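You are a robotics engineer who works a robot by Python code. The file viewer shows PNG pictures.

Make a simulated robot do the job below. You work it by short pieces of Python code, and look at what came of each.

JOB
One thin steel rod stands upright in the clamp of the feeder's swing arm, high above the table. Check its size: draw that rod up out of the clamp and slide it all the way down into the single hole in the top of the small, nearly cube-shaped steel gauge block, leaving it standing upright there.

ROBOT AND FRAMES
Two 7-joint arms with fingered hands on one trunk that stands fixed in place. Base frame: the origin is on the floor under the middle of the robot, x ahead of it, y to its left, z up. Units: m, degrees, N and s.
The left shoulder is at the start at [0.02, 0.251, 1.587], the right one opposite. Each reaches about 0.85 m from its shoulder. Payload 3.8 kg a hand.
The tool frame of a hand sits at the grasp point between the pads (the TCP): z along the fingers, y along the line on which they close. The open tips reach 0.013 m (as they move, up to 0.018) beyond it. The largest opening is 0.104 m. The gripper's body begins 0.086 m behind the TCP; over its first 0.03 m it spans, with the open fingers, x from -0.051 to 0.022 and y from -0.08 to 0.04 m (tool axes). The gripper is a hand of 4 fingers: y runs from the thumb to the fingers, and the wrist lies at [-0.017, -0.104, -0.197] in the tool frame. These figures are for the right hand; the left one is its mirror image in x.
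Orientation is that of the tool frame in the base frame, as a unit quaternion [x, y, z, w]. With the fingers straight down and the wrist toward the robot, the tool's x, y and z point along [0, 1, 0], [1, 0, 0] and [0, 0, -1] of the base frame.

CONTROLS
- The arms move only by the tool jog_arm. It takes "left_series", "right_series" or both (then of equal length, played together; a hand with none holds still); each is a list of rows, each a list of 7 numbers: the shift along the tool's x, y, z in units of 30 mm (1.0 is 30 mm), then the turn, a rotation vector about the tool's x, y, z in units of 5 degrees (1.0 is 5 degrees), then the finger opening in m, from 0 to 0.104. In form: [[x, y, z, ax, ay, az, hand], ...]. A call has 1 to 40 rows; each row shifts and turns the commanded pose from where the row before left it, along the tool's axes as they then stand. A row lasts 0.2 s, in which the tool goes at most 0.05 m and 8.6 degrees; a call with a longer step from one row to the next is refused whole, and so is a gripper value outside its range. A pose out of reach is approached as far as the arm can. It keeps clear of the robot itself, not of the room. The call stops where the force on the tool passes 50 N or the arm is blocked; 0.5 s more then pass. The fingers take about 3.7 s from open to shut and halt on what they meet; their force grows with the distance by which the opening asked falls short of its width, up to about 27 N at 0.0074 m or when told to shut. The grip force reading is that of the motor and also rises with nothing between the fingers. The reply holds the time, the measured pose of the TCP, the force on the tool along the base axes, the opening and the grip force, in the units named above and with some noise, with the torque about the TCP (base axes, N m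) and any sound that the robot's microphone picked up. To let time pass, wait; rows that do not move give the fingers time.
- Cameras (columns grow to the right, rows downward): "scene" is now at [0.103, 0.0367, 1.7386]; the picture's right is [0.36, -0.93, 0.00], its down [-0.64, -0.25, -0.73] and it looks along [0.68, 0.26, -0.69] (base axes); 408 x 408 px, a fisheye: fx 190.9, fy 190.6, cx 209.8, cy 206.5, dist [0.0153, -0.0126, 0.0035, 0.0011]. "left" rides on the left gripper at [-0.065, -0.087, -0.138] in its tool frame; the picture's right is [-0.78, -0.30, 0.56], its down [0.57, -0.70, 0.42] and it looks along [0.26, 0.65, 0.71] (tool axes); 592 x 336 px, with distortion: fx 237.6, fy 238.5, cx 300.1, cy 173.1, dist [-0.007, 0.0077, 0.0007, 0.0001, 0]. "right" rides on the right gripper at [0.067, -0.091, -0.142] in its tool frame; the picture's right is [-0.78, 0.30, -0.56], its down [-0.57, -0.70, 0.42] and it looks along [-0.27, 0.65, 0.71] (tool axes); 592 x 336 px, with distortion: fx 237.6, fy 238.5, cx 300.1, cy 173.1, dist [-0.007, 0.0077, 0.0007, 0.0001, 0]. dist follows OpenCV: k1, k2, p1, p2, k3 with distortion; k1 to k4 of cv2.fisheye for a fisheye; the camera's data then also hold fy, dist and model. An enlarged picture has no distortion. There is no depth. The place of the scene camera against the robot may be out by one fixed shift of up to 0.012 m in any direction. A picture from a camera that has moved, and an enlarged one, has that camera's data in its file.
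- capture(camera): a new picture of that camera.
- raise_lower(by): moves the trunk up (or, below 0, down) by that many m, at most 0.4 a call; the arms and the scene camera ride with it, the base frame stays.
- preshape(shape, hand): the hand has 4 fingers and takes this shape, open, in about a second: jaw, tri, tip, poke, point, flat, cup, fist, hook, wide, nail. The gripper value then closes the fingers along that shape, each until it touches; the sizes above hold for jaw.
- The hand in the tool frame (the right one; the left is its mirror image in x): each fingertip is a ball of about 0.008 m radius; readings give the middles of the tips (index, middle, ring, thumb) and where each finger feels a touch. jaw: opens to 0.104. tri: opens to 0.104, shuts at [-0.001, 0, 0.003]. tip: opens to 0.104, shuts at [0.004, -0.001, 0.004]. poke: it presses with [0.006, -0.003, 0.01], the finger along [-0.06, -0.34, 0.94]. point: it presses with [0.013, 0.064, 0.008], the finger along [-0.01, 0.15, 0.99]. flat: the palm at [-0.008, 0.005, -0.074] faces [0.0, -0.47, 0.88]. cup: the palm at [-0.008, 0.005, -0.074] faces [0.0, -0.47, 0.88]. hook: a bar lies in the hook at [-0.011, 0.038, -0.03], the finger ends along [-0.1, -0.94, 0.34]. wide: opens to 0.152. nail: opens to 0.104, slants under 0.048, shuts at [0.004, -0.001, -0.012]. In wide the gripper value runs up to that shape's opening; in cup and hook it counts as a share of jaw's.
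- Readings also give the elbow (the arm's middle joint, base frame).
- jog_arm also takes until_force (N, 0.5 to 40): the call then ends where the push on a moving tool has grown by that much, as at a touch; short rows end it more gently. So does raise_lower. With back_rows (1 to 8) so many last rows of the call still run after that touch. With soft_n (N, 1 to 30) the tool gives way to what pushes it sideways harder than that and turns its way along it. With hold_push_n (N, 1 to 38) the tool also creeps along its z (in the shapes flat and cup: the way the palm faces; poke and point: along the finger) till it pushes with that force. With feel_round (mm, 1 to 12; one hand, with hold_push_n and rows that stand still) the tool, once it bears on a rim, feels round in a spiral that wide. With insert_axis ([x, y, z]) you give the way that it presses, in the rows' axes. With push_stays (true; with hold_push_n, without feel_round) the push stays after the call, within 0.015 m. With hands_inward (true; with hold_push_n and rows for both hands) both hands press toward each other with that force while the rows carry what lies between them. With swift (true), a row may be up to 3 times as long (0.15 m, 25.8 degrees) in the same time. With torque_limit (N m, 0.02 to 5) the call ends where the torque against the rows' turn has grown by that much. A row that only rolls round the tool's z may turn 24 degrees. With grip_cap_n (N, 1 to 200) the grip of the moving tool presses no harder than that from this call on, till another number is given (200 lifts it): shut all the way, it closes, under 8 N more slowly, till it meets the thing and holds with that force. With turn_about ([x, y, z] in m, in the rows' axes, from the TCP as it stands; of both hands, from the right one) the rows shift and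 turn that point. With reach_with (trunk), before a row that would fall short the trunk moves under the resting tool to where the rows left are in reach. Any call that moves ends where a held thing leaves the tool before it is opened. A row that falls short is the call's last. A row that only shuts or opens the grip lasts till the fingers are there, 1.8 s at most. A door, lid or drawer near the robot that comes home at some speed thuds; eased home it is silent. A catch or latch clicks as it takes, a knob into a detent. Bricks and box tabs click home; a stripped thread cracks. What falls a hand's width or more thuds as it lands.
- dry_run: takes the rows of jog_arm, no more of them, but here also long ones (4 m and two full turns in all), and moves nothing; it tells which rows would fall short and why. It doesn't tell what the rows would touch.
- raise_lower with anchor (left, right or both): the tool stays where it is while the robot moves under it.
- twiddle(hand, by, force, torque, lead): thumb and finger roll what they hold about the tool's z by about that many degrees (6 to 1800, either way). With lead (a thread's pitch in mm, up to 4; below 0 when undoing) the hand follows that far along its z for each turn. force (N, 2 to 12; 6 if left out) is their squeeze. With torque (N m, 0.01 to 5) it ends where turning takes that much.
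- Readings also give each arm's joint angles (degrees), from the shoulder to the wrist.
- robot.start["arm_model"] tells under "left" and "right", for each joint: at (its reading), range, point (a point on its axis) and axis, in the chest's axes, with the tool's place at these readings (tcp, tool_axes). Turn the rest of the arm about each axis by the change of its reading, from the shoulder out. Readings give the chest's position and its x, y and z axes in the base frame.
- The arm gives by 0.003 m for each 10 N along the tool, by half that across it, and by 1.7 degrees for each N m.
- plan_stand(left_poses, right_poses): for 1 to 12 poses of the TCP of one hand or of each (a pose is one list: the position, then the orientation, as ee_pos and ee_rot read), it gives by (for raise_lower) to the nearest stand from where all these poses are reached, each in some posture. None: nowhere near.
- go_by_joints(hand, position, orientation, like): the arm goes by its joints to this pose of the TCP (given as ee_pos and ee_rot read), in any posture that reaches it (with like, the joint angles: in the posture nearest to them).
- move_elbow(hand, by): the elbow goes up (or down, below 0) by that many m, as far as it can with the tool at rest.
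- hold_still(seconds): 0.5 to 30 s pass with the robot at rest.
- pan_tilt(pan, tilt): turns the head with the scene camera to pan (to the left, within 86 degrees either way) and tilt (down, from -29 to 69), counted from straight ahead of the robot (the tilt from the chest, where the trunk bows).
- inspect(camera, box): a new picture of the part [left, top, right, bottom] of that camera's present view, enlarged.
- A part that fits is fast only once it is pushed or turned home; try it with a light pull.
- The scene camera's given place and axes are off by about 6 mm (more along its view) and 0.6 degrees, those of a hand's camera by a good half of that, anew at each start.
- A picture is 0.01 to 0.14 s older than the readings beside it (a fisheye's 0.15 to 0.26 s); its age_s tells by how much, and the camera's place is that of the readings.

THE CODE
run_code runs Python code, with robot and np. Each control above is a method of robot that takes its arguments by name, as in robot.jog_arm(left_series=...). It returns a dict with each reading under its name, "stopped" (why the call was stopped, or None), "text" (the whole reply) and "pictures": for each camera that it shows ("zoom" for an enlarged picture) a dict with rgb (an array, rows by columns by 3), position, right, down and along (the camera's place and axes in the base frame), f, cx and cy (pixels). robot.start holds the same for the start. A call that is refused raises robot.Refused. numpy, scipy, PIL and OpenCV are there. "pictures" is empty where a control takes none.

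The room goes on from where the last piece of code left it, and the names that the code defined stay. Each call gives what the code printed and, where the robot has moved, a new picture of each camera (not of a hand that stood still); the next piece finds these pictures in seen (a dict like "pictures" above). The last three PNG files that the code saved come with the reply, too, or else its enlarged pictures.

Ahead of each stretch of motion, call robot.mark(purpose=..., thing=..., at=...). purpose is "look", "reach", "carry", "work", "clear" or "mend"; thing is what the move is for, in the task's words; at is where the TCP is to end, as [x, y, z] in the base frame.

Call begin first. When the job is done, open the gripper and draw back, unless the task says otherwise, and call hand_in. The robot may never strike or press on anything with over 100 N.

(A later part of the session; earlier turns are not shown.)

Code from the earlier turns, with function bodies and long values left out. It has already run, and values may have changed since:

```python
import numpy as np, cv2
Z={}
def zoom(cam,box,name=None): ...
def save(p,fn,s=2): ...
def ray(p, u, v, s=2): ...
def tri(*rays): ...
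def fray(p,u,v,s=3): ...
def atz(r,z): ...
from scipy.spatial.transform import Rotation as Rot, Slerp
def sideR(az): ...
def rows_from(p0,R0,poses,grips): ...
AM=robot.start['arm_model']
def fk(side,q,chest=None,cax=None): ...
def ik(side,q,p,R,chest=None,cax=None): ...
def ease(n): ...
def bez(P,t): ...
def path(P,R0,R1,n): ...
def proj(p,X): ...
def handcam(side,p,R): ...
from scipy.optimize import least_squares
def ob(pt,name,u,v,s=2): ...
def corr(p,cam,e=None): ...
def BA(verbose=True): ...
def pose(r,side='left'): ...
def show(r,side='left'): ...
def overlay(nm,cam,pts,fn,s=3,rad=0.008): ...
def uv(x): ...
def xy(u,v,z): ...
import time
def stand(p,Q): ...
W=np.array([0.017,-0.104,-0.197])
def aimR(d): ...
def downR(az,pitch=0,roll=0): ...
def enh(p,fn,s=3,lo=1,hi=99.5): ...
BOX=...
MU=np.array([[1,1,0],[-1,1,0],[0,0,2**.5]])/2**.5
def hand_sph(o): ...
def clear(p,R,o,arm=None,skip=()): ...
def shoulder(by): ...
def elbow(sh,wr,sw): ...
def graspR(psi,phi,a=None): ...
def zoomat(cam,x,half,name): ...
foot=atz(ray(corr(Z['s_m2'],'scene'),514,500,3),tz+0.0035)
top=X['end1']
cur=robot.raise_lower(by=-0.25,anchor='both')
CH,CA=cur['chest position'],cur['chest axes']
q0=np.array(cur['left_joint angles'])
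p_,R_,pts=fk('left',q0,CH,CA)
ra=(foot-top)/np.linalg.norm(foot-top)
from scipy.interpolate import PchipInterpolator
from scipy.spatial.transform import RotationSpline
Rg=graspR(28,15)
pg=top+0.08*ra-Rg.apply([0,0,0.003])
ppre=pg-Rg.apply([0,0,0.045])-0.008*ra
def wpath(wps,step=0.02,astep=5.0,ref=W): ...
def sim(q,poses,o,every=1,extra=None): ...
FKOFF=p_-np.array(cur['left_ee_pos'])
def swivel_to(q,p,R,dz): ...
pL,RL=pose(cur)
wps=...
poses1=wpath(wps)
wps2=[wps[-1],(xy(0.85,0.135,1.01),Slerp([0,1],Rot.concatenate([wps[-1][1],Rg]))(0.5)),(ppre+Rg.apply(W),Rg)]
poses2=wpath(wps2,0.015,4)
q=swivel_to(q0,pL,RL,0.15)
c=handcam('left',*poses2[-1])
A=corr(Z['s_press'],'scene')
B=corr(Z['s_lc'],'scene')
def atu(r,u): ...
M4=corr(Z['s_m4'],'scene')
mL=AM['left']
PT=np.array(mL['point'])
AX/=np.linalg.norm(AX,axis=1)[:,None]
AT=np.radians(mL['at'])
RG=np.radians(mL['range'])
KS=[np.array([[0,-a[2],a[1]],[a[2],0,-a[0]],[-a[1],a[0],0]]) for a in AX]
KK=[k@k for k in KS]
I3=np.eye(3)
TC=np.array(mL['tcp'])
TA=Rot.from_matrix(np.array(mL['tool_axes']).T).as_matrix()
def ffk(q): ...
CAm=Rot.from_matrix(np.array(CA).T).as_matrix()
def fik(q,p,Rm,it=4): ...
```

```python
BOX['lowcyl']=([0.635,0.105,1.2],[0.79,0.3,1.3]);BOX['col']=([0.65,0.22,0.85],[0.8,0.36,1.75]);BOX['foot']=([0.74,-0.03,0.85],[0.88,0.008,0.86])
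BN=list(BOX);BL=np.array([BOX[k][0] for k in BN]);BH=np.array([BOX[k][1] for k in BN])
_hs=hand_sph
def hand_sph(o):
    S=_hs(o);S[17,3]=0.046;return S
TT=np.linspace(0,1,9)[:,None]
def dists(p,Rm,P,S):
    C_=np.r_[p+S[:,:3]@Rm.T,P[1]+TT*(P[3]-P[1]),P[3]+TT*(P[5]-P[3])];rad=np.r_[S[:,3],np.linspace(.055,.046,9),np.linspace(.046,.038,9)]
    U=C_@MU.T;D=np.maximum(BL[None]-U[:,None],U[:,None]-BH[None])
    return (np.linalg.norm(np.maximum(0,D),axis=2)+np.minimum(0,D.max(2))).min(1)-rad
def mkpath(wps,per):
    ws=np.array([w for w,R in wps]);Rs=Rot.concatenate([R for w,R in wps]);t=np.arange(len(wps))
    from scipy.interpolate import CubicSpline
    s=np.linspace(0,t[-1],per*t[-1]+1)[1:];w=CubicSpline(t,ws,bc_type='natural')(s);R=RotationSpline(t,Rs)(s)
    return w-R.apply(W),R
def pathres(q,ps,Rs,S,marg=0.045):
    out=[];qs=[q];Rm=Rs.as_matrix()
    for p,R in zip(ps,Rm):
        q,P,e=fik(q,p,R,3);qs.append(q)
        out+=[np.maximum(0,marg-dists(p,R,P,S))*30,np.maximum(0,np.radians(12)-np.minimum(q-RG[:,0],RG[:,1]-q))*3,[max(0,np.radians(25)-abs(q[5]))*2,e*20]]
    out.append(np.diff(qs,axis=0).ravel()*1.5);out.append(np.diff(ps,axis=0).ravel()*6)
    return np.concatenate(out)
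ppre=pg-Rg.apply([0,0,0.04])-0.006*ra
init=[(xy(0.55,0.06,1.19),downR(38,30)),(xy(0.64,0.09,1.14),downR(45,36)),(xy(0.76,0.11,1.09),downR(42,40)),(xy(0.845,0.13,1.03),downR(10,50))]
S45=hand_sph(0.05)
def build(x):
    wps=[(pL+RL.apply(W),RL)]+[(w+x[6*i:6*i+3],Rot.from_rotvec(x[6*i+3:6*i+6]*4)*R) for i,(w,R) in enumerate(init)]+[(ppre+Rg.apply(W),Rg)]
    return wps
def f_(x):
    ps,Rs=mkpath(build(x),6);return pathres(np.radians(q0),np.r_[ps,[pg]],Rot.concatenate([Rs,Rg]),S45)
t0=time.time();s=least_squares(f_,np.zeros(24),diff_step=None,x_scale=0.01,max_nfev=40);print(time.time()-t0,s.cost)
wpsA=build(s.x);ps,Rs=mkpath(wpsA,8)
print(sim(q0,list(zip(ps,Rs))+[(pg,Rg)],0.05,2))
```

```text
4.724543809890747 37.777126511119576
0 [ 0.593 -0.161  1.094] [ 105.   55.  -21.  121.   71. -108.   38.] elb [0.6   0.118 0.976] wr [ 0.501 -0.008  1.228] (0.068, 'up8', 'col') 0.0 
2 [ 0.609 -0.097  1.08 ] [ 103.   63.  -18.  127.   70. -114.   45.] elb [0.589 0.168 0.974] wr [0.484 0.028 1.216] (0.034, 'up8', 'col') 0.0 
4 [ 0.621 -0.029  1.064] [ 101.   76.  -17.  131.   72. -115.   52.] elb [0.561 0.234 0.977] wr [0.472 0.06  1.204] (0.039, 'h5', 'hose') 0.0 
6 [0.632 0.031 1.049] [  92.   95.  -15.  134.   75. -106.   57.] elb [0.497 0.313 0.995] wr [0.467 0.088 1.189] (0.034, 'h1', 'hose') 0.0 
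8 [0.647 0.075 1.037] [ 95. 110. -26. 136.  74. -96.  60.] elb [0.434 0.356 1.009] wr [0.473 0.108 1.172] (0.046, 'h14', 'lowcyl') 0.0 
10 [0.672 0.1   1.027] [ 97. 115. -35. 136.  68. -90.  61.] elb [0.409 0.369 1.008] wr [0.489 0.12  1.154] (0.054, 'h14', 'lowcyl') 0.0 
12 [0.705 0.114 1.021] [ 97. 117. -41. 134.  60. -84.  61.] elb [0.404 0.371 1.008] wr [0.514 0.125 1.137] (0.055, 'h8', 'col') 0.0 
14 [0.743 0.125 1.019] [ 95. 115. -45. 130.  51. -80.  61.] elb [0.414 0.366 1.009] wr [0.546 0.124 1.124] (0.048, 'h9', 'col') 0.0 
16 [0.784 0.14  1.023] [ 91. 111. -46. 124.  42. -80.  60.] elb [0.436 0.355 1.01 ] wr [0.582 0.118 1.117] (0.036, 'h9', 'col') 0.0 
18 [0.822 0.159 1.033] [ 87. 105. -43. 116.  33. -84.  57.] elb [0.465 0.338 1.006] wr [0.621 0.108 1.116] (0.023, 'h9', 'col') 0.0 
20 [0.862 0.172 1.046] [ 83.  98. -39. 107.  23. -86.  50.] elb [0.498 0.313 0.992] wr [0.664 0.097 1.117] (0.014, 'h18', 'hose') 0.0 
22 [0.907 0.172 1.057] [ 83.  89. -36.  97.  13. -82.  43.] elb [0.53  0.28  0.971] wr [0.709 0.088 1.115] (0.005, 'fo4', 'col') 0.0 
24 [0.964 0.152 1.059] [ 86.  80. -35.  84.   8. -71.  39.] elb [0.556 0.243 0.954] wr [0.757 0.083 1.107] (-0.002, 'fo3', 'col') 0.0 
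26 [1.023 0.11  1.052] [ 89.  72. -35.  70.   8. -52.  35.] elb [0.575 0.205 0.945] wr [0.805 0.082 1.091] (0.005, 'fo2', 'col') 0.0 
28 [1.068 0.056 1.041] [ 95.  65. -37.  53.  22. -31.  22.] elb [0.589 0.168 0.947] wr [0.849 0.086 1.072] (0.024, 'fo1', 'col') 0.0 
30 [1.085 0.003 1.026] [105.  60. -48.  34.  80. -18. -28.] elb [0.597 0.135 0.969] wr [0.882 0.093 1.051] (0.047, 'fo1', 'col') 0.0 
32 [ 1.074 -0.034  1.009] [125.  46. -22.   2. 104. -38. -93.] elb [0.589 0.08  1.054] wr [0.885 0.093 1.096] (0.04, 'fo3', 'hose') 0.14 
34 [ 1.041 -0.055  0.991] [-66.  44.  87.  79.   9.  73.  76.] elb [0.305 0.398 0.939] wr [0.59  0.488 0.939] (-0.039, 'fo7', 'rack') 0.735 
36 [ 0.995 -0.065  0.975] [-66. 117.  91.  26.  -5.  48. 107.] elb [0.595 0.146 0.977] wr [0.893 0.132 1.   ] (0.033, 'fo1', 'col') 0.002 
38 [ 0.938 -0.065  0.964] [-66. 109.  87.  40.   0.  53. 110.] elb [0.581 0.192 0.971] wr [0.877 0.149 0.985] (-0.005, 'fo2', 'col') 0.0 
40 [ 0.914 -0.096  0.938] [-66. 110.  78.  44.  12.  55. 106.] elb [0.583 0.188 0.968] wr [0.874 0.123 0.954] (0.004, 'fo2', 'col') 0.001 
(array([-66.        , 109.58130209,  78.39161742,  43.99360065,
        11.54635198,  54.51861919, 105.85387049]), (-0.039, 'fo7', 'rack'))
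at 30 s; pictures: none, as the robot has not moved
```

```python
def chest_at(z):
    a=np.radians(np.interp(z,[0.885,0.9683,1.086,1.186,1.29,1.585],[26,18.7,10.9,6.04,1.5,0]));x=np.interp(z,[0.885,0.9683,1.086,1.186,1.29,1.585],[0.165,0.1247,0.073,0.042,0.012,0.004])
    return [x,0.0002,z],[[np.cos(a),0,-np.sin(a)],[0,1,0],[np.sin(a),0,np.cos(a)]]
def setchest(c,a):
    global CH,CA,CAm
    CH,CA=c,a;CAm=Rot.from_matrix(np.array(CA).T).as_matrix()
def armclear(sh,el,wr):
    C_=np.r_[sh+TT*(el-sh),el+TT*(wr-el)];rad=np.r_[np.linspace(.055,.046,9),np.linspace(.046,.038,8),.046]
    U=C_@MU.T;D=np.maximum(BL[None]-U[:,None],U[:,None]-BH[None]);return ((np.linalg.norm(np.maximum(0,D),axis=2)+np.minimum(0,D.max(2))).min(1)-rad).min()
def armq(el,wr,qi):
    def r_(x):
        P=ffk(np.r_[x,0,0,0])[2];return np.r_[P[3]-el,P[5]-wr]
    s=least_squares(r_,qi,bounds=(RG[:4,0],RG[:4,1]));return s.x,np.abs(s.fun).max()
for zc in (0.9683,1.05,1.15):
    setchest(*chest_at(zc));sh=ffk(np.zeros(7))[2][1];print('chest',zc,uv(sh))
    for u in (0.55,0.62,0.69,0.75,0.8,0.84,0.875):
        line=[]
        qi=np.radians([60,40,0,80])
        for sw in range(-105,91,15):
            best=(-9,)
            for z in np.arange(0.93,1.22,0.03):
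                for v in (0.07,0.09,0.11):
                    wr=xy(u,v,z)
                    if np.linalg.norm(wr-sh)>0.615:continue
                    best=max(best,(round(armclear(sh,elbow(sh,wr,sw),wr),3),v,z))
            if best[0]<-1:continue
            wr=xy(u,best[1],best[2]);qi,e=armq(elbow(sh,wr,sw),wr,qi)
            line.append('%d:%d@%.2f%s'%(sw,best[0]*1000,best[2],'' if e<0.006 else 'X'))
        print(u,' '.join(line))
setchest(cur['chest position'],cur['chest axes'])
```

```text
chest 0.9683 [0.279 0.076 0.96 ]
0.55 -105:15@1.20 -90:9@1.20 -75:15@1.20 -60:34@1.20 -45:46@1.20 -30:57@1.14 -15:83@1.11X 0:106@1.05X 15:115@1.05X 30:124@1.05X 45:128@1.05X 60:127@1.05X 75:126@1.05X 90:128@1.05X
0.62 -105:-8@1.20 -90:-8@1.20 -75:-8@1.20 -60:2@1.17 -45:11@1.14 -30:34@1.11 -15:55@1.08 0:60@1.08X 15:67@1.08X 30:72@1.08X 45:79@1.05X 60:80@1.05X 75:80@1.05X 90:80@1.05X
0.69 -105:-3@1.17 -90:-9@1.17 -75:-3@1.17 -60:0@1.17 -45:21@1.14 -30:19@1.08 -15:20@1.14 0:24@1.11 15:26@1.11 30:37@1.11 45:44@1.08 60:52@0.96 75:61@0.99 90:64@0.96X
0.75 -105:0@1.17 -90:0@1.17 -75:0@1.17 -60:9@1.14 -45:16@1.14 -30:6@1.14 -15:4@1.14 0:8@1.14X 15:18@1.14X 30:22@1.11X 45:30@1.08X 60:42@1.02X 75:52@0.99X 90:54@0.96X
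0.8 -105:17@1.14 -90:22@1.14 -75:22@1.14 -60:22@1.14 -45:22@1.14 -30:13@1.14 -15:6@1.14 0:8@1.14 15:17@1.14X 30:22@1.14X 45:27@1.11X 60:42@1.05X 75:51@0.99X 90:60@0.96X
0.84 -105:39@1.11 -90:35@1.11 -75:39@1.11 -60:44@1.11 -45:33@1.14 -30:28@1.14 -15:27@1.14 0:28@1.14 15:28@1.14 30:28@1.14X 45:37@1.11X 60:47@1.05X 75:56@1.02X 90:59@0.99X
0.875 -105:45@1.08 -90:56@1.08 -75:61@1.08 -60:56@1.08 -45:56@1.11 -30:55@1.11 -15:51@1.11 0:51@1.11 15:53@1.11 30:58@1.11 45:56@1.11X 60:58@1.02X 75:66@1.08X 90:57@1.08X
chest 1.05 [0.254 0.101 1.044]
0.55 -105:13@1.20 -90:5@1.20 -75:13@1.20 -60:36@1.20 -45:47@1.17 -30:64@1.14 -15:97@1.08 0:97@1.08X 15:105@1.08X 30:109@1.05X 45:111@1.05X 60:105@1.05X 75:103@1.05X 90:105@1.05X
0.62 -105:-5@1.17 -90:-8@1.20 -75:-5@1.17 -60:2@1.17 -45:25@1.14 -30:52@1.11 -15:60@1.02 0:58@0.96 15:61@1.08 30:67@1.08 45:69@1.05 60:70@0.99 75:64@0.99 90:64@1.02X
0.69 -105:0@1.17 -90:0@1.17 -75:0@1.17 -60:17@1.14 -45:27@1.11 -30:25@1.11 -15:28@0.96 0:23@0.93 15:25@1.11 30:27@1.08 45:36@1.05 60:45@0.99 75:44@0.96 90:40@0.96
0.75 -105:21@1.14 -90:21@1.14 -75:22@1.14 -60:24@1.11 -45:22@1.14 -30:18@0.99 -15:14@0.93 0:6@0.93 15:12@1.14X 30:19@1.11X 45:24@0.96X 60:34@0.99X 75:38@0.96X 90:34@0.96X
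0.8 -105:43@1.11 -90:38@1.11 -75:43@1.11 -60:36@1.08 -45:22@1.14 -30:22@0.96 -15:16@0.93 0:9@0.93 15:13@1.14 30:20@1.11X 45:23@0.96X 60:35@1.02X 75:46@0.96X 90:47@0.96X
0.84 -105:52@1.11 -90:63@1.08 -75:51@1.11 -60:46@1.11 -45:36@0.96 -30:29@0.93 -15:28@1.14 0:28@1.14 15:27@1.14 30:29@0.99 45:34@0.93 60:45@1.02X 75:51@0.99X 90:63@0.96X
0.875 
chest 1.15 [0.229 0.126 1.145]
0.55 -105:41@1.05 -90:32@1.05 -75:32@1.05 -60:46@1.20 -45:60@1.14 -30:94@1.08 -15:113@1.02 0:98@1.02 15:99@1.08X 30:96@1.08X 45:89@1.05 60:80@1.08 75:77@1.08 90:82@1.08X
0.62 -105:19@1.08 -90:8@1.08 -75:15@1.14 -60:26@1.11 -45:52@1.11 -30:69@1.02 -15:67@1.02 0:63@0.96 15:57@1.08 30:57@1.05 45:55@1.02 60:51@0.96 75:41@0.96 90:44@1.02X
0.69 -105:31@1.11 -90:25@1.11 -75:31@1.11 -60:44@1.11 -45:44@1.02 -30:39@0.96 -15:35@0.96 0:34@0.93 15:31@0.93 30:31@0.93 45:35@0.96X 60:38@0.96X 75:34@0.93X 90:34@0.93X
0.75 -105:55@1.08 -90:49@1.08 -75:49@1.08 -60:42@1.11 -45:38@0.96 -30:30@0.93 -15:26@0.93 0:26@0.93 15:26@0.93 30:26@0.93 45:27@0.93 60:39@0.96X 75:34@0.93X 90:34@0.93X
0.8 -105:63@0.96 -90:63@0.96 -75:54@0.96 -60:43@0.96 -45:43@0.96 -30:37@0.96 -15:34@0.93 0:34@0.93 15:34@0.93 30:34@0.96 45:41@0.96 60:43@0.96 75:50@0.96X 90:63@0.96X
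0.84 -105:66@1.08 -90:62@1.08 -75:54@1.08 -60:47@1.08 -45:47@1.11 -30:43@1.11 -15:39@1.11 0:35@1.11 15:30@1.08 30:33@1.08 45:28@1.08 60:22@1.08 75:18@1.08X 90:17@1.08X
0.875
at 30 s; pictures: none, as the robot has not moved
```

```python
def trunk_sim(q,p,Rm,z0,z1,S,n=6):
    ds=[]
    for z in np.linspace(z0,z1,n+1)[1:]:
        setchest(*chest_at(z));q,P,e=fik(q,p,Rm,6);ds.append(dists(p,Rm,P,S))
    return q,P,np.concatenate(ds)
q,P,d=trunk_sim(np.radians([50.7,60.7,-24.2,126.1,51.5,-68.8,33.7]),pL,RL.as_matrix(),1.186,0.9683,S45,20);print('check',np.degrees(q).round(),uv(P[3]))
qA,P,d=trunk_sim(np.radians(q0),pL,RL.as_matrix(),0.9683,1.15,S45,20);print('A',np.degrees(qA).round(),uv(P[3]),d.min())
Rg=graspR(28,13);pg=top+0.085*ra-Rg.apply([0,0,0.003]);print('grasp wrist',uv(pg+Rg.apply(W)),np.linalg.norm(pg+Rg.apply(W)-xy(0.279,0.076,0.96)))
init=[(xy(0.475,0.06,1.19),downR(25,18)),(xy(0.53,0.115,1.15),downR(43,22)),(xy(0.63,0.125,1.12),downR(47,25)),(xy(0.74,0.125,1.11),downR(47,25)),(xy(0.835,0.11,1.11),downR(30,20))]
def build(x): return [(pL+RL.apply(W),RL)]+[(w+x[6*i:6*i+3],Rot.from_rotvec(x[6*i+3:6*i+6]*4)*R) for i,(w,R) in enumerate(init)]
def pathres(q,ps,Rs,S,marg=0.05):
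    out=[];qs=[q];Rm=Rs.as_matrix()
    for p,R in zip(ps,Rm):
        q,P,e=fik(q,p,R,3);qs.append(q)
        out+=[np.maximum(0,marg-dists(p,R,P,S))*60,np.maximum(0,np.radians(12)-np.minimum(q-RG[:,0],RG[:,1]-q))*3,[max(0,np.radians(30)-abs(q[5]))*4,e*20,max(0,np.linalg.norm(p+R@W-P[1])-0.61)*400]]
    out.append(np.diff(qs,axis=0).ravel()*1.5);out.append(np.diff(ps,axis=0).ravel()*6)
    return np.concatenate(out),q
def f_(x,qs):
    setchest(*chest_at(1.15));ps,Rs=mkpath(build(x),6);r1,q=pathres(qs,ps,Rs,S45)
    q,P,d=trunk_sim(q,ps[-1],Rs[-1].as_matrix(),1.15,0.9683,S45,5)
    return np.r_[r1,np.maximum(0,0.05-d)*60,x*8]
SOL={}
for dz in (0,-0.08):
    setchest(*chest_at(1.15));qs=np.radians(swivel_to(np.degrees(qA),pL,RL,dz)) if dz else qA
    s=least_squares(f_,np.zeros(30),x_scale=0.01,max_nfev=40,args=(qs,));print('dz',dz,s.cost,np.degrees(qs).round());SOL[dz]=(s.x,qs)
    setchest(*chest_at(1.15));ps,Rs=mkpath(build(s.x),8);q,w=sim(np.degrees(qs),list(zip(ps,Rs)),0.05,3);print(w)
    q,P,d=trunk_sim(np.radians(q),ps[-1],Rs[-1].as_matrix(),1.15,0.9683,S45,10);print('lowered',np.degrees(q).round(),uv(P[3]),d.min())
setchest(cur['chest position'],cur['chest axes'])
```

```text
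check [ 106.   51.  -22.  117.   72. -105.   34.] [0.602 0.096 0.977]
A [ 58.  60. -23. 126.  56. -75.  33.] [0.528 0.213 1.057] 0.05688397859607054
grasp wrist [0.885 0.125 0.949] 0.6082694702969818
dz 0 22.205524915944622 [ 58.  60. -23. 126.  56. -75.  33.]
0 [ 0.584 -0.171  1.083] [ 54.  63. -22. 130.  52. -77.  40.] elb [0.522 0.232 1.057] wr [ 0.498 -0.018  1.221] (0.082, 'up8', 'col') 0.0 
3 [ 0.581 -0.105  1.028] [ 40.  73. -17. 140.  45. -83.  61.] elb [0.5   0.287 1.074] wr [0.467 0.01  1.182] (0.071, 'h5', 'rail') 0.0 
6 [ 0.585 -0.032  0.987] [ 20.  97. -13. 144.  43. -76.  88.] elb [0.471 0.338 1.182] wr [0.462 0.04  1.154] (0.07, 'h6', 'hose') 0.012 
9 [0.616 0.038 0.974] [ 26. 112. -31. 144.  40. -69. 103.] elb [0.437 0.349 1.256] wr [0.474 0.075 1.141] (0.046, 'h2', 'hose') 0.0 
12 [0.665 0.095 0.982] [ 29. 118. -39. 137.  38. -64. 105.] elb [0.416 0.354 1.28 ] wr [0.51  0.106 1.142] (0.069, 'h2', 'hose') 0.0 
15 [0.701 0.12  0.995] [ 30. 119. -41. 132.  35. -61. 105.] elb [0.411 0.356 1.284] wr [0.536 0.122 1.145] (0.05, 'h8', 'col') 0.0 
18 [0.702 0.106 0.997] [ 30. 118. -41. 133.  33. -61. 106.] elb [0.415 0.356 1.278] wr [0.533 0.117 1.142] (0.061, 'h16', 'lowcyl') 0.0 
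21 [0.695 0.082 0.988] [ 28. 114. -38. 134.  30. -63. 104.] elb [0.429 0.353 1.263] wr [0.526 0.101 1.133] (0.053, 'h3', 'hose') 0.0 
24 [0.722 0.088 0.976] [ 22. 109. -33. 128.  29. -67.  97.] elb [0.449 0.345 1.239] wr [0.551 0.091 1.118] (0.05, 'h3', 'hose') 0.0 
27 [0.791 0.131 0.969] [ 14. 100. -22. 113.  27. -72.  82.] elb [0.47  0.337 1.194] wr [0.617 0.093 1.103] (0.042, 'h18', 'hose') 0.0 
30 [0.87  0.176 0.973] [ 23.  76. -12.  93.  11. -76.  53.] elb [0.484 0.312 1.075] wr [0.697 0.102 1.092] (0.01, 'fo5', 'col') 0.0 
33 [0.936 0.187 0.976] [ 42.  66. -17.  73.   5. -67.  42.] elb [0.506 0.261 1.046] wr [0.761 0.112 1.093] (-0.005, 'fo4', 'col') 0.0 
36 [0.985 0.167 0.98 ] [ 56.  59. -18.  55.   7. -54.  34.] elb [0.526 0.214 1.051] wr [0.805 0.122 1.104] (0.002, 'fo3', 'col') 0.0 
39 [1.022 0.143 0.993] [ 72.  53. -19.  34.  13. -41.  23.] elb [0.544 0.166 1.084] wr [0.839 0.131 1.12 ] (0.024, 'fo3', 'col') 0.0 
(-0.005, 'fo4', 'col')
lowered [ 96.  62. -16.  51.  18. -66.  11.] [0.592 0.158 0.953] 0.014485272489728723
dz -0.08 6.399409442181684 [ 50.  37.  -3. 126.  47. -94.  18.]
0 [ 0.591 -0.162  1.075] [ 45.  40.  -0. 129.  46. -96.  19.] elb [0.499 0.15  0.969] wr [ 0.511 -0.013  1.22 ] (0.073, 'up8', 'table') 0.0 
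3 [ 0.603 -0.069  1.   ] [  28.   47.    9.  133.   45. -101.   20.] elb [0.471 0.224 0.954] wr [0.513 0.03  1.178] (0.058, 'up8', 'table') 0.0 
6 [0.608 0.017 0.949] [  11.   49.   22.  135.   42. -105.   20.] elb [0.432 0.277 0.944] wr [0.515 0.072 1.145] (0.048, 'h6', 'hose') 0.0 
9 [0.62  0.065 0.933] [   1.   44.   34.  135.   39. -103.   20.] elb [0.395 0.294 0.923] wr [0.519 0.112 1.126] (0.048, 'up8', 'table') 0.0 
12 [0.65  0.083 0.946] [ -0.  38.  41. 134.  36. -96.  20.] elb [0.374 0.287 0.904] wr [0.525 0.144 1.12 ] (0.049, 'h2', 'hose') 0.0 
15 [0.694 0.093 0.974] [  1.  37.  44. 131.  32. -84.  16.] elb [0.37  0.281 0.898] wr [0.536 0.16  1.116] (0.05, 'up8', 'table') 0.0 
18 [0.743 0.101 1.004] [  0.  40.  41. 127.  24. -70.   7.] elb [0.379 0.289 0.909] wr [0.555 0.155 1.11 ] (0.049, 'h16', 'col') 0.0 
21 [0.796 0.107 1.035] [  2.  45.  34. 121.  10. -58.   0.] elb [0.401 0.295 0.929] wr [0.586 0.136 1.103] (0.049, 'up8', 'table') 0.0 
24 [0.854 0.13  1.063] [ 11.  48.  25. 109.  -9. -53.   0.] elb [0.432 0.274 0.941] wr [0.633 0.115 1.095] (0.047, 'up8', 'table') 0.0 
27 [0.903 0.18  1.071] [ 26.  45.  19.  93. -30. -54.   7.] elb [0.463 0.222 0.944] wr [0.695 0.102 1.09 ] (0.043, 'fo5', 'col') 0.0 
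30 [0.937 0.22  1.051] [ 41.  41.  17.  74. -43. -57.  18.] elb [0.493 0.172 0.964] wr [0.755 0.097 1.089] (0.045, 'h18', 'hose') 0.0 
33 [0.97  0.217 1.011] [ 54.  40.  17.  58. -40. -55.  22.] elb [0.517 0.141 0.998] wr [0.797 0.102 1.095] (0.052, 'h18', 'hose') 0.0 
36 [0.995 0.176 0.977] [ 63.  40.  20.  45. -25. -50.  14.] elb [0.532 0.126 1.033] wr [0.822 0.116 1.106] (0.052, 'h18', 'hose') 0.0 
39 [0.999 0.125 0.965] [ 73.  41.  25.  34.  -8. -50.   3.] elb [0.544 0.122 1.07 ] wr [0.838 0.134 1.12 ] (0.048, 'h17', 'lowcyl') 0.0 
(0.043, 'fo5', 'col')
lowered [ 96.  46.  20.  51.  -7. -78.  -5.] [0.602 0.088 0.942] 0.046129601364458137
at 30 s; pictures: none, as the robot has not moved
```

```python
xB,qsB=SOL[-0.08];wpsB=build(xB)
setchest(*chest_at(1.15));ps,Rs=mkpath(wpsB,8);_,qB=pathres(qsB,ps,Rs,S45);qC,P,d=trunk_sim(qB,ps[-1],Rs[-1].as_matrix(),1.15,0.9683,S45,10)
def planD(qC,w0,R0,pg,Rg,verbose=True):
    ppre=pg-Rg.apply([0,0,0.033])-0.004*ra
    sl=Slerp([0,1],Rot.concatenate([R0,Rg]))
    ini=[(xy(0.865,0.125,1.07),sl(0.4)),(xy(0.875,0.14,1.02),sl(0.8))]
    def b(x): return [(w0,R0)]+[(w+x[6*i:6*i+3],Rot.from_rotvec(x[6*i+3:6*i+6]*4)*R) for i,(w,R) in enumerate(ini)]+[(ppre+Rg.apply(W),Rg)]
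    rp=top+np.linspace(0,1,14)[:,None]*(foot-top)
    def f(x):
        ps,Rs=mkpath(b(x),6)
        rd=[np.maximum(0,0.022-(np.linalg.norm((p+R.apply(S45[:,:3]))[:,None]-rp[None],axis=2).min(1)-S45[:,3]-0.004))*100 for p,R in zip(ps,Rs)]
        return np.r_[pathres(qC,np.r_[ps,[pg]],Rot.concatenate([Rs,Rg]),S45,0.035)[0],x*10,np.concatenate(rd)]
    s=least_squares(f,np.zeros(12),x_scale=0.01,max_nfev=30);ps,Rs=mkpath(b(s.x),6)
    q,w=sim(np.degrees(qC),list(zip(ps,Rs))+[(pg,Rg)],0.05,2 if verbose else 0);return b(s.x),q,w,s.cost
for zc in (0.9683,):
  for psi,phi,s_ in [(28,13,0.085),(30,13,0.085),(30,15,0.09),(35,18,0.09),(40,20,0.085),(35,15,0.08),(30,10,0.072)]:
    Rg=graspR(psi,phi);pg=top+s_*ra-Rg.apply([0,0,0.003])
    wD,q,w,c=planD(qC,*wpsB[-1],pg,Rg,False);print(psi,phi,s_,np.linalg.norm(pg+Rg.apply(W)-P[1]).round(3),q.round(),uv(ffk(np.radians(q))[2][3]),w,round(c,1))
Rg=graspR(32,15);pg=top+0.085*ra-Rg.apply([0,0,0.003]);wD,q,w,c=planD(qC,*wpsB[-1],pg,Rg)
setchest(cur['chest position'],cur['chest axes'])
```

```text
28 13 0.085 0.608 [ 94.  35.  61.  36.  42. -93. -56.] [0.598 0.049 0.911] (0.015, 'up8', 'table') 5.3
30 13 0.085 0.612 [ 94.  37.  56.  33.  45. -92. -56.] [0.599 0.059 0.917] (0.021, 'up8', 'table') 2.7
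30 15 0.09 0.61 [ 94.  36.  57.  35.  43. -91. -57.] [0.599 0.054 0.915] (0.019, 'up8', 'table') 2.8
35 18 0.09 0.61 [ 95.  37.  50.  34.  44. -91. -57.] [0.6   0.058 0.921] (0.025, 'up8', 'table') 1.0
40 20 0.085 0.61 [ 96.  38.  45.  35.  43. -92. -56.] [0.601 0.059 0.928] (0.027, 'h18', 'brk') 0.7
35 15 0.08 0.611 [ 95.  38.  50.  34.  45. -93. -55.] [0.6   0.06  0.923] (0.025, 'h12', 'bear') 1.7
30 10 0.072 0.61 [ 94.  37.  57.  35.  45. -94. -54.] [0.599 0.056 0.915] (0.019, 'h12', 'drive') 4.8
0 [0.998 0.106 0.961] [ 98.  45.  21.  49.  -4. -79.  -7.] elb [0.602 0.086 0.949] wr [0.843 0.136 1.119] (0.046, 'h18', 'hose') 0.0 
2 [0.989 0.07  0.955] [102.  44.  24.  44.   2. -82. -12.] elb [0.603 0.084 0.962] wr [0.853 0.141 1.116] (0.041, 'h18', 'hose') 0.0 
4 [0.977 0.037 0.952] [105.  44.  27.  39.   8. -84. -16.] elb [0.602 0.084 0.971] wr [0.861 0.147 1.108] (0.039, 'h18', 'hose') 0.0 
6 [0.968 0.009 0.954] [105.  44.  32.  36.  15. -85. -23.] elb [0.602 0.084 0.972] wr [0.868 0.152 1.092] (0.042, 'h18', 'hose') 0.0 
8 [ 0.961 -0.014  0.959] [104.  43.  37.  35.  23. -86. -31.] elb [0.603 0.084 0.965] wr [0.873 0.158 1.07 ] (0.041, 'fo6', 'col') 0.0 
10 [ 0.953 -0.031  0.964] [102.  43.  43.  35.  30. -87. -40.] elb [0.603 0.082 0.955] wr [0.876 0.162 1.045] (0.038, 'fo6', 'col') 0.0 
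12 [ 0.942 -0.044  0.964] [100.  42.  48.  35.  36. -89. -46.] elb [0.602 0.079 0.946] wr [0.879 0.162 1.023] (0.039, 'fo6', 'col') 0.0 
14 [ 0.931 -0.054  0.961] [ 98.  41.  51.  35.  39. -91. -50.] elb [0.602 0.076 0.937] wr [0.881 0.159 1.006] (0.038, 'h12', 'bear') 0.0 
16 [ 0.92  -0.064  0.957] [ 97.  40.  53.  35.  42. -94. -53.] elb [0.601 0.071 0.93 ] wr [0.882 0.153 0.992] (0.031, 'h12', 'bear') 0.0 
18 [ 0.918 -0.096  0.935] [ 94.  37.  55.  35.  43. -92. -56.] elb [0.599 0.055 0.917] wr [0.886 0.123 0.965] (0.021, 'up8', 'table') 0.0
at 30 s; pictures: none, as the robot has not moved
```

```python
robot.mark(purpose='mend',thing='steel rod',at=[float(v) for v in pg])
cur=robot.raise_lower(by=0.18,anchor='left');print(cur['left_joint angles'],cur['chest position'],cur['stopped'])
cur=robot.move_elbow(hand='left',by=-0.09);print(cur['text']);print(uv(cur['left_elbow']))
def sync(r):
    global FKOFF,pL,RL,q0
    setchest(r['chest position'],r['chest axes']);q0=np.array(r['left_joint angles']);pL,RL=pose(r);FKOFF=np.zeros(3)
    FKOFF=ffk(np.radians(q0))[0]-pL
sync(cur);print(FKOFF)
init=wpsB[1:]
def f_(x):
    setchest(cur['chest position'],cur['chest axes']);ps,Rs=mkpath(build(x),6);r1,q=pathres(np.radians(q0),ps,Rs,S45)
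    q,P,d=trunk_sim(q,ps[-1],Rs[-1].as_matrix(),1.15,0.9683,S45,5)
    return np.r_[r1,np.maximum(0,0.05-d)*60,x*4,np.diff(ps,2,axis=0).ravel()*60]
s=least_squares(f_,np.zeros(30),x_scale=0.01,max_nfev=40);wpsB2=build(s.x)
setchest(cur['chest position'],cur['chest axes']);ps,Rs=mkpath(wpsB2,8);print(sim(q0,list(zip(ps,Rs)),0.05,3))
```

```text
[58.6, 59.9, -22.5, 126.5, 56.3, -75.3, 33.3] [0.0542, 0.0003, 1.1449] None
time_s: 34.5
left_ee_pos: [0.5477, 0.2793, 1.1009]
left_ee_rot: [0.775, 0.593, 0.132, 0.173]
left_contact_force: [-0.3, 0.2, -0.1]
left_moment: [0.01, -0.02, 0.0]
left_gripper_width: 0.0215
left_grasp_force: 0.0
left_shape: tri
left_fingertips: [[-0.0084, 0.0185, 0.0044], [0.0119, 0.0189, 0.0042], [0.0301, -0.0071, -0.0545], [0.0004, -0.0194, 0.0028]]
left_joint angles: [50.5, 34.1, -0.6, 126.6, 45.3, -97.1, 15.4]
left_elbow: [0.2743, 0.4307, 0.9681]
right_ee_pos: [0.6631, -0.1556, 1.2539]
right_ee_rot: [0.257, 0.894, 0.353, 0.1]
right_contact_force: [0.8, -0.3, 0.7]
right_moment: [0.0, -0.01, 0.04]
right_gripper_width: 0.1039
right_grasp_force: 0.1
right_shape: jaw
right_fingertips: [[0.012, 0.0592, 0.0029], [-0.0109, 0.06, 0.0041], [-0.0347, 0.0597, -0.0001], [0.0003, -0.0601, 0.0009]]
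right_joint angles: [140.5, 38.9, -130.6, 73.2, -163.8, -36.9, -75.8]
right_elbow: [0.2751, -0.4378, 1.3123]
trunk travel left (down, up): [-0.297, 0.459]
chest position: [0.0544, 0.0005, 1.147]
chest axes: [[0.9909, 0.0002, -0.1348], [-0.0001, 1.0, 0.0002], [0.1348, -0.0002, 0.9909]]
head pan, tilt: [30.1, 9.9]
[0.499 0.111 0.968]
[-0.00316737 -0.00087822  0.0031396 ]
0 [ 0.588 -0.166  1.079] [ 47.  37.   1. 128.  47. -99.  14.] elb [0.498 0.129 0.962] wr [ 0.513 -0.015  1.224] (0.066, 'up8', 'table') 0.0 
3 [ 0.596 -0.088  1.016] [  34.   44.    9.  131.   51. -103.    8.] elb [0.481 0.196 0.953] wr [0.52  0.023 1.193] (0.057, 'up8', 'table') 0.0 
6 [ 0.604 -0.01   0.97 ] [  19.   49.   19.  133.   52. -105.    1.] elb [0.454 0.254 0.949] wr [0.525 0.061 1.166] (0.053, 'up8', 'table') 0.0 
9 [0.62  0.051 0.948] [   6.   48.   31.  134.   48. -103.   -6.] elb [0.419 0.287 0.938] wr [0.528 0.101 1.145] (0.048, 'up8', 'table') 0.0 
12 [0.647 0.091 0.945] [ -1.  44.  40. 133.  43. -97. -12.] elb [0.391 0.299 0.923] wr [0.532 0.136 1.131] (0.049, 'h6', 'hose') 0.0 
15 [0.687 0.115 0.956] [ -2.  42.  43. 130.  36. -88. -16.] elb [0.379 0.3   0.916] wr [0.542 0.155 1.121] (0.051, 'h2', 'hose') 0.0 
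18 [0.739 0.125 0.982] [ -1.  44.  40. 126.  26. -78. -19.] elb [0.389 0.299 0.922] wr [0.562 0.15  1.115] (0.05, 'h16', 'col') 0.0 
21 [0.794 0.127 1.017] [  3.  47.  33. 120.  13. -68. -20.] elb [0.412 0.293 0.935] wr [0.592 0.13  1.11 ] (0.049, 'up8', 'table') 0.0 
24 [0.848 0.133 1.05 ] [ 12.  49.  24. 110.  -2. -59. -17.] elb [0.437 0.272 0.944] wr [0.632 0.11  1.102] (0.049, 'up8', 'table') 0.0 
27 [0.896 0.153 1.072] [ 23.  46.  19.  97. -19. -52. -10.] elb [0.459 0.234 0.943] wr [0.68  0.099 1.092] (0.047, 'fo5', 'col') 0.0 
30 [0.936 0.18  1.075] [ 35.  42.  18.  83. -35. -47.   0.] elb [0.48  0.189 0.948] wr [0.729 0.096 1.086] (0.048, 'h17', 'hose') 0.0 
33 [0.969 0.203 1.062] [ 46.  39.  20.  69. -43. -44.  12.] elb [0.501 0.153 0.97 ] wr [0.771 0.103 1.089] (0.049, 'h18', 'hose') 0.0 
36 [0.998 0.214 1.041] [ 58.  39.  22.  54. -44. -42.  21.] elb [0.523 0.13  1.008] wr [0.807 0.116 1.101] (0.053, 'h17', 'lowcyl') 0.0 
39 [1.024 0.218 1.027] [ 72.  41.  23.  34. -47. -39.  33.] elb [0.544 0.123 1.068] wr [0.839 0.133 1.119] (0.048, 'h17', 'lowcyl') 0.0 
(array([ 72.47553557,  41.36034121,  22.89020009,  34.02418226,
       -46.54371424, -39.18755047,  32.80506754]), (0.046, 'fo5', 'col'))
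at 34 s; pictures: scene, right
```

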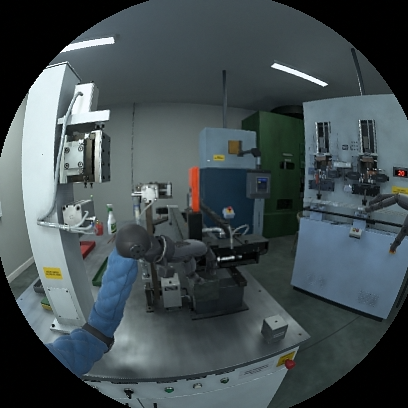

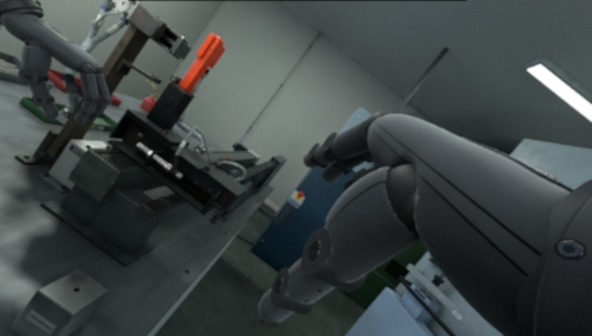

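```python
init=wpsB2[1:-1]+[wpsB[-1]]
def f2(x): return f_(np.r_[x,np.zeros(6)])
s=least_squares(f2,np.zeros(24),x_scale=0.01,max_nfev=40);wpsB3=build(np.r_[s.x,np.zeros(6)])
setchest(cur['chest position'],cur['chest axes']);ps,Rs=mkpath(wpsB3,7);posesB=list(zip(ps,Rs));q,w=sim(q0,posesB,0.05,3)
rows=rows_from(pL,RL,posesB,np.r_[np.full(20,0.022),np.linspace(0.025,0.056,15)]);ra_=np.array(rows)
print(w,np.linalg.norm(ra_[:,:3],axis=1).max()*.03,np.linalg.norm(ra_[:,3:6],axis=1).max()*5)
d=robot.dry_run(left_series=rows);print(d['text'])
if w[0]>0.035 and 'every row is in reach' in d['text']:
    qp,_=sim(q0,posesB[:18],0.05,0)
    cur=robot.jog_arm(left_series=rows[:18]);sync(cur);print(qp.round(),q0,cur['stopped'],uv(cur['left_elbow']),cur['left_contact_force'])
    q,w=sim(q0,posesB[18:],0.05,0);print(w)
    if w[0]>0.03 and not cur['stopped']:
        cur=robot.jog_arm(left_series=rows[18:]);sync(cur);print(q.round());show(cur);cmd=posesB[-1]
        enh(zoomat('left',top+0.1*ra,110,'l_d1'),'a.png')
```

```text
0 [ 0.589 -0.161  1.084] [ 47.  37.   3. 128.  49. -99.  13.] elb [0.499 0.133 0.965] wr [ 0.514 -0.008  1.228] (0.069, 'up8', 'table') 0.0 
3 [ 0.599 -0.071  1.038] [  33.   46.   15.  131.   56. -103.    4.] elb [0.482 0.206 0.959] wr [0.523 0.049 1.21 ] (0.063, 'up8', 'table') 0.0 
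6 [0.613 0.013 1.005] [  18.   49.   29.  133.   58. -105.   -9.] elb [0.452 0.26  0.951] wr [0.527 0.099 1.192] (0.055, 'up8', 'table') 0.0 
9 [0.637 0.075 0.991] [   7.   47.   41.  134.   53. -103.  -23.] elb [0.42  0.288 0.939] wr [0.526 0.137 1.174] (0.049, 'h5', 'hose') 0.0 
12 [0.679 0.112 0.991] [  1.  45.  45. 132.  43. -94. -34.] elb [0.398 0.3   0.93 ] wr [0.533 0.155 1.154] (0.05, 'h2', 'hose') 0.0 
15 [0.744 0.129 1.001] [  1.  46.  39. 126.  28. -80. -38.] elb [0.402 0.301 0.933] wr [0.563 0.144 1.131] (0.05, 'h11', 'col') 0.0 
18 [0.819 0.135 1.02 ] [  8.  49.  28. 114.   9. -68. -34.] elb [0.428 0.282 0.942] wr [0.614 0.116 1.107] (0.047, 'h10', 'col') 0.0 
21 [0.887 0.148 1.039] [ 22.  47.  19.  98. -10. -58. -25.] elb [0.457 0.238 0.943] wr [0.676 0.097 1.091] (0.047, 'up8', 'table') 0.0 
24 [0.941 0.175 1.042] [ 37.  42.  18.  81. -24. -50. -13.] elb [0.484 0.185 0.953] wr [0.737 0.098 1.087] (0.046, 'fo4', 'col') 0.0 
27 [0.98  0.193 1.021] [ 50.  40.  20.  63. -30. -46.  -1.] elb [0.51  0.145 0.983] wr [0.786 0.108 1.091] (0.048, 'h18', 'hose') 0.0 
30 [1.    0.178 0.989] [ 61.  39.  23.  49. -24. -46.   2.] elb [0.529 0.126 1.02 ] wr [0.816 0.12  1.101] (0.05, 'h18', 'hose') 0.0 
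33 [1.001 0.139 0.967] [ 70.  39.  27.  38. -13. -49.   0.] elb [0.541 0.117 1.056] wr [0.834 0.13  1.115] (0.049, 'h18', 'hose') 0.0 
34 [0.999 0.125 0.965] [ 73.  40.  29.  34. -11. -51.   1.] elb [0.544 0.116 1.069] wr [0.838 0.134 1.12 ] (0.048, 'h17', 'lowcyl') 0.0 
(0.046, 'fo4', 'col') 0.03417913597206589 6.935954839053586
every row is in reach
left fingertips at the last pose, as now bent (base frame): [[0.635, 0.804, 0.967], [0.621, 0.817, 0.967], [0.578, 0.798, 1.014], [0.606, 0.781, 0.956]]
[  5.  48.  32. 119.  15. -71. -36.] [  1.4  52.9  31.  118.7  16.1 -70.6 -30.5] None [0.418 0.312 0.962] [0.0, 0.4, 0.8]
(0.037, 'fo4', 'col')
[ 73.  41.  23.  34.  -7. -51.   4.]
time_s: 43.1
left_ee_pos: [0.6163, 0.7959, 0.9634]
left_ee_rot: [0.337, 0.929, 0.139, 0.07]
left_contact_force: [0.3, 0.4, 0.3]
left_moment: [0.0, 0.01, 0.04]
left_gripper_width: 0.0545
left_grasp_force: 0.0
left_shape: tri
left_fingertips: [[-0.0104, 0.0361, 0.0042], [0.0116, 0.0351, 0.0041], [0.0301, -0.0071, -0.0545], [0.0008, -0.036, 0.0031]]
left_joint angles: [71.8, 40.9, 24.3, 35.6, -6.8, -51.3, 2.9]
left_elbow: [0.2941, 0.4705, 1.0642]
left joints allow a turn about the tool's z of: [20.0, -30.0]
trunk travel left (down, up): [-0.297, 0.459]
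chest position: [0.0541, 0.001, 1.146]
chest axes: [[0.9908, -0.0001, -0.1352], [0.0, 1.0, -0.0008], [0.1352, 0.0008, 0.9908]]
head pan, tilt: [30.1, 9.9]
Traceback (most recent call last):
  File "code42", line 15, in <module>
    enh(zoomat('left',top+0.1*ra,110,'l_d1'),'a.png')
        ~~~~~~^^^^^^^^^^^^^^^^^^^^^^^^^^^^^^
  File "code29", line 9, in zoomat
    Z[name]=robot.inspect(camera=cam,box=[int(round(v)) for v in box])['pictures']['zoom'];return Z[name]
            ~~~~~~~~~~~~~^^^^^^^^^^^^^^^^^^^^^^^^^^^^^^^^^^^^^^^^^^^^^
Refused: 739 is not a number from 0 to 592
at 43 s; pictures: scene, left
```

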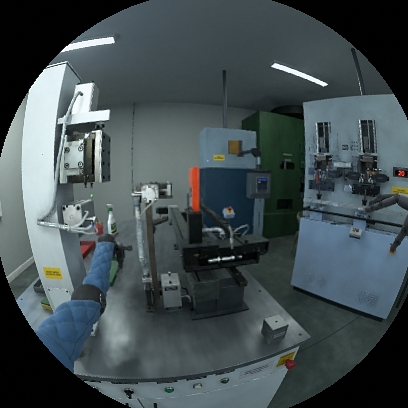

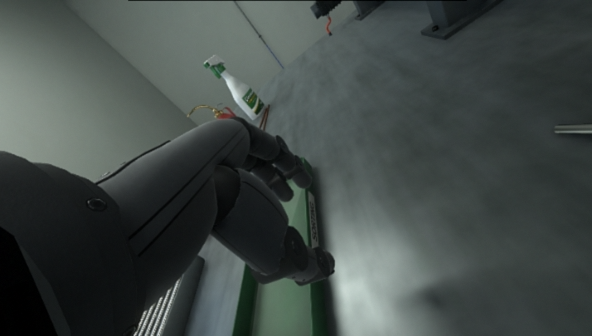

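```python
enh(zoom('left',[510,105,592,152],'l_d1'),'a.png',2)
q,P,d=trunk_sim(np.radians(q0),pL,RL.as_matrix(),1.146,0.97,S45,10);print(np.degrees(q).round(),uv(P[3]),d.min())
if d.min()>0.03:
    cur=robot.raise_lower(by=-0.176,anchor='left');sync(cur);print(cur['text']);print(uv(cur['left_elbow']),FKOFF)
    Rg=graspR(35,16);pg=top+0.085*ra-Rg.apply([0,0,0.003]);print(np.linalg.norm(pg+Rg.apply(W)-ffk(np.radians(q0))[2][1]))
    wD,q,w,c=planD(np.radians(q0),pL+RL.apply(W),RL,pg,Rg)
    enh(zoomat('scene',xy(0.8,0.05,1.0),65,'s_d1'),'b.png')
```

```text
l_d1 {'position': array([0.5845, 0.6615, 1.0698]), 'right': array([ 0.5345, -0.6023, -0.5929]), 'down': array([-0.7686, -0.0545, -0.6374]), 'along': array([ 0.3517,  0.7964, -0.4921]), 'f': 1695.3, 'cx': -1487.6, 'cy': 485.6, 'age_s': 0.028} (335, 592, 3)
[ 95.  46.  19.  52.  -5. -78.  -4.] [0.601 0.093 0.941] 0.04459552778446589
time_s: 46.3
left_ee_pos: [0.6183, 0.7944, 0.966]
left_ee_rot: [0.337, 0.929, 0.139, 0.07]
left_contact_force: [-0.2, -0.7, -0.5]
left_moment: [0.01, 0.0, -0.01]
left_gripper_width: 0.0545
left_grasp_force: 0.1
left_shape: tri
left_fingertips: [[-0.0104, 0.0361, 0.0042], [0.0116, 0.0351, 0.0041], [0.0301, -0.0071, -0.0545], [0.0008, -0.036, 0.0031]]
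left_joint angles: [95.9, 45.7, 19.5, 52.1, -6.2, -77.9, -4.4]
left_elbow: [0.3594, 0.4875, 0.943]
right_ee_pos: [0.6612, -0.1557, 1.0806]
right_ee_rot: [0.255, 0.895, 0.353, 0.1]
right_contact_force: [-0.9, -0.8, -1.2]
right_moment: [-0.02, -0.01, -0.02]
right_gripper_width: 0.1039
right_grasp_force: 0.1
right_shape: jaw
right_fingertips: [[0.012, 0.0592, 0.0029], [-0.0109, 0.06, 0.0041], [-0.0347, 0.0597, -0.0001], [0.0003, -0.0601, 0.0009]]
right_joint angles: [164.0, 46.8, -136.7, 92.4, -163.7, -29.2, -74.9]
right_elbow: [0.2884, -0.4729, 1.146]
trunk travel left (down, up): [-0.121, 0.635]
chest position: [0.1238, 0.001, 0.9686]
chest axes: [[0.9473, -0.0003, -0.3202], [0.0, 1.0, -0.0008], [0.3202, 0.0008, 0.9473]]
head pan, tilt: [30.1, 9.9]
[0.599 0.091 0.943] [-0.00429869 -0.00199559  0.00253934]
0.6113453255079604
0 [1.004 0.105 0.961] [ 97.  45.  21.  49.  -3. -77.  -7.] elb [0.603 0.086 0.945] wr [0.845 0.134 1.115] (0.047, 'h18', 'hose') 0.0 
2 [1.006 0.066 0.952] [ 99.  44.  24.  44.   5. -76. -14.] elb [0.603 0.082 0.953] wr [0.857 0.136 1.103] (0.042, 'h18', 'hose') 0.0 
4 [1.002 0.03  0.947] [101.  44.  27.  40.  12. -76. -21.] elb [0.603 0.08  0.959] wr [0.867 0.137 1.089] (0.038, 'h18', 'hose') 0.0 
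6 [0.993 0.    0.947] [101.  43.  31.  37.  19. -77. -28.] elb [0.603 0.079 0.958] wr [0.873 0.14  1.073] (0.035, 'h18', 'hose') 0.0 
8 [ 0.98  -0.024  0.949] [100.  42.  36.  37.  26. -80. -35.] elb [0.603 0.077 0.951] wr [0.876 0.143 1.055] (0.036, 'h18', 'hose') 0.0 
10 [ 0.966 -0.042  0.953] [ 98.  41.  41.  37.  33. -83. -42.] elb [0.603 0.074 0.942] wr [0.877 0.146 1.037] (0.04, 'h18', 'hose') 0.0 
12 [ 0.95  -0.053  0.955] [ 97.  41.  44.  37.  38. -86. -47.] elb [0.602 0.072 0.936] wr [0.879 0.147 1.022] (0.04, 'up8', 'table') 0.0 
14 [ 0.936 -0.061  0.956] [ 97.  40.  46.  36.  41. -90. -50.] elb [0.602 0.072 0.934] wr [0.881 0.148 1.011] (0.038, 'up8', 'table') 0.0 
16 [ 0.922 -0.067  0.957] [ 97.  41.  48.  35.  44. -93. -53.] elb [0.602 0.073 0.934] wr [0.884 0.148 1.003] (0.032, 'h12', 'bear') 0.0 
18 [ 0.918 -0.096  0.936] [ 95.  38.  49.  33.  45. -92. -56.] elb [0.601 0.061 0.923] wr [0.889 0.122 0.976] (0.027, 'up8', 'table') 0.0
at 46 s; pictures: scene, right, a.png, b.png
```

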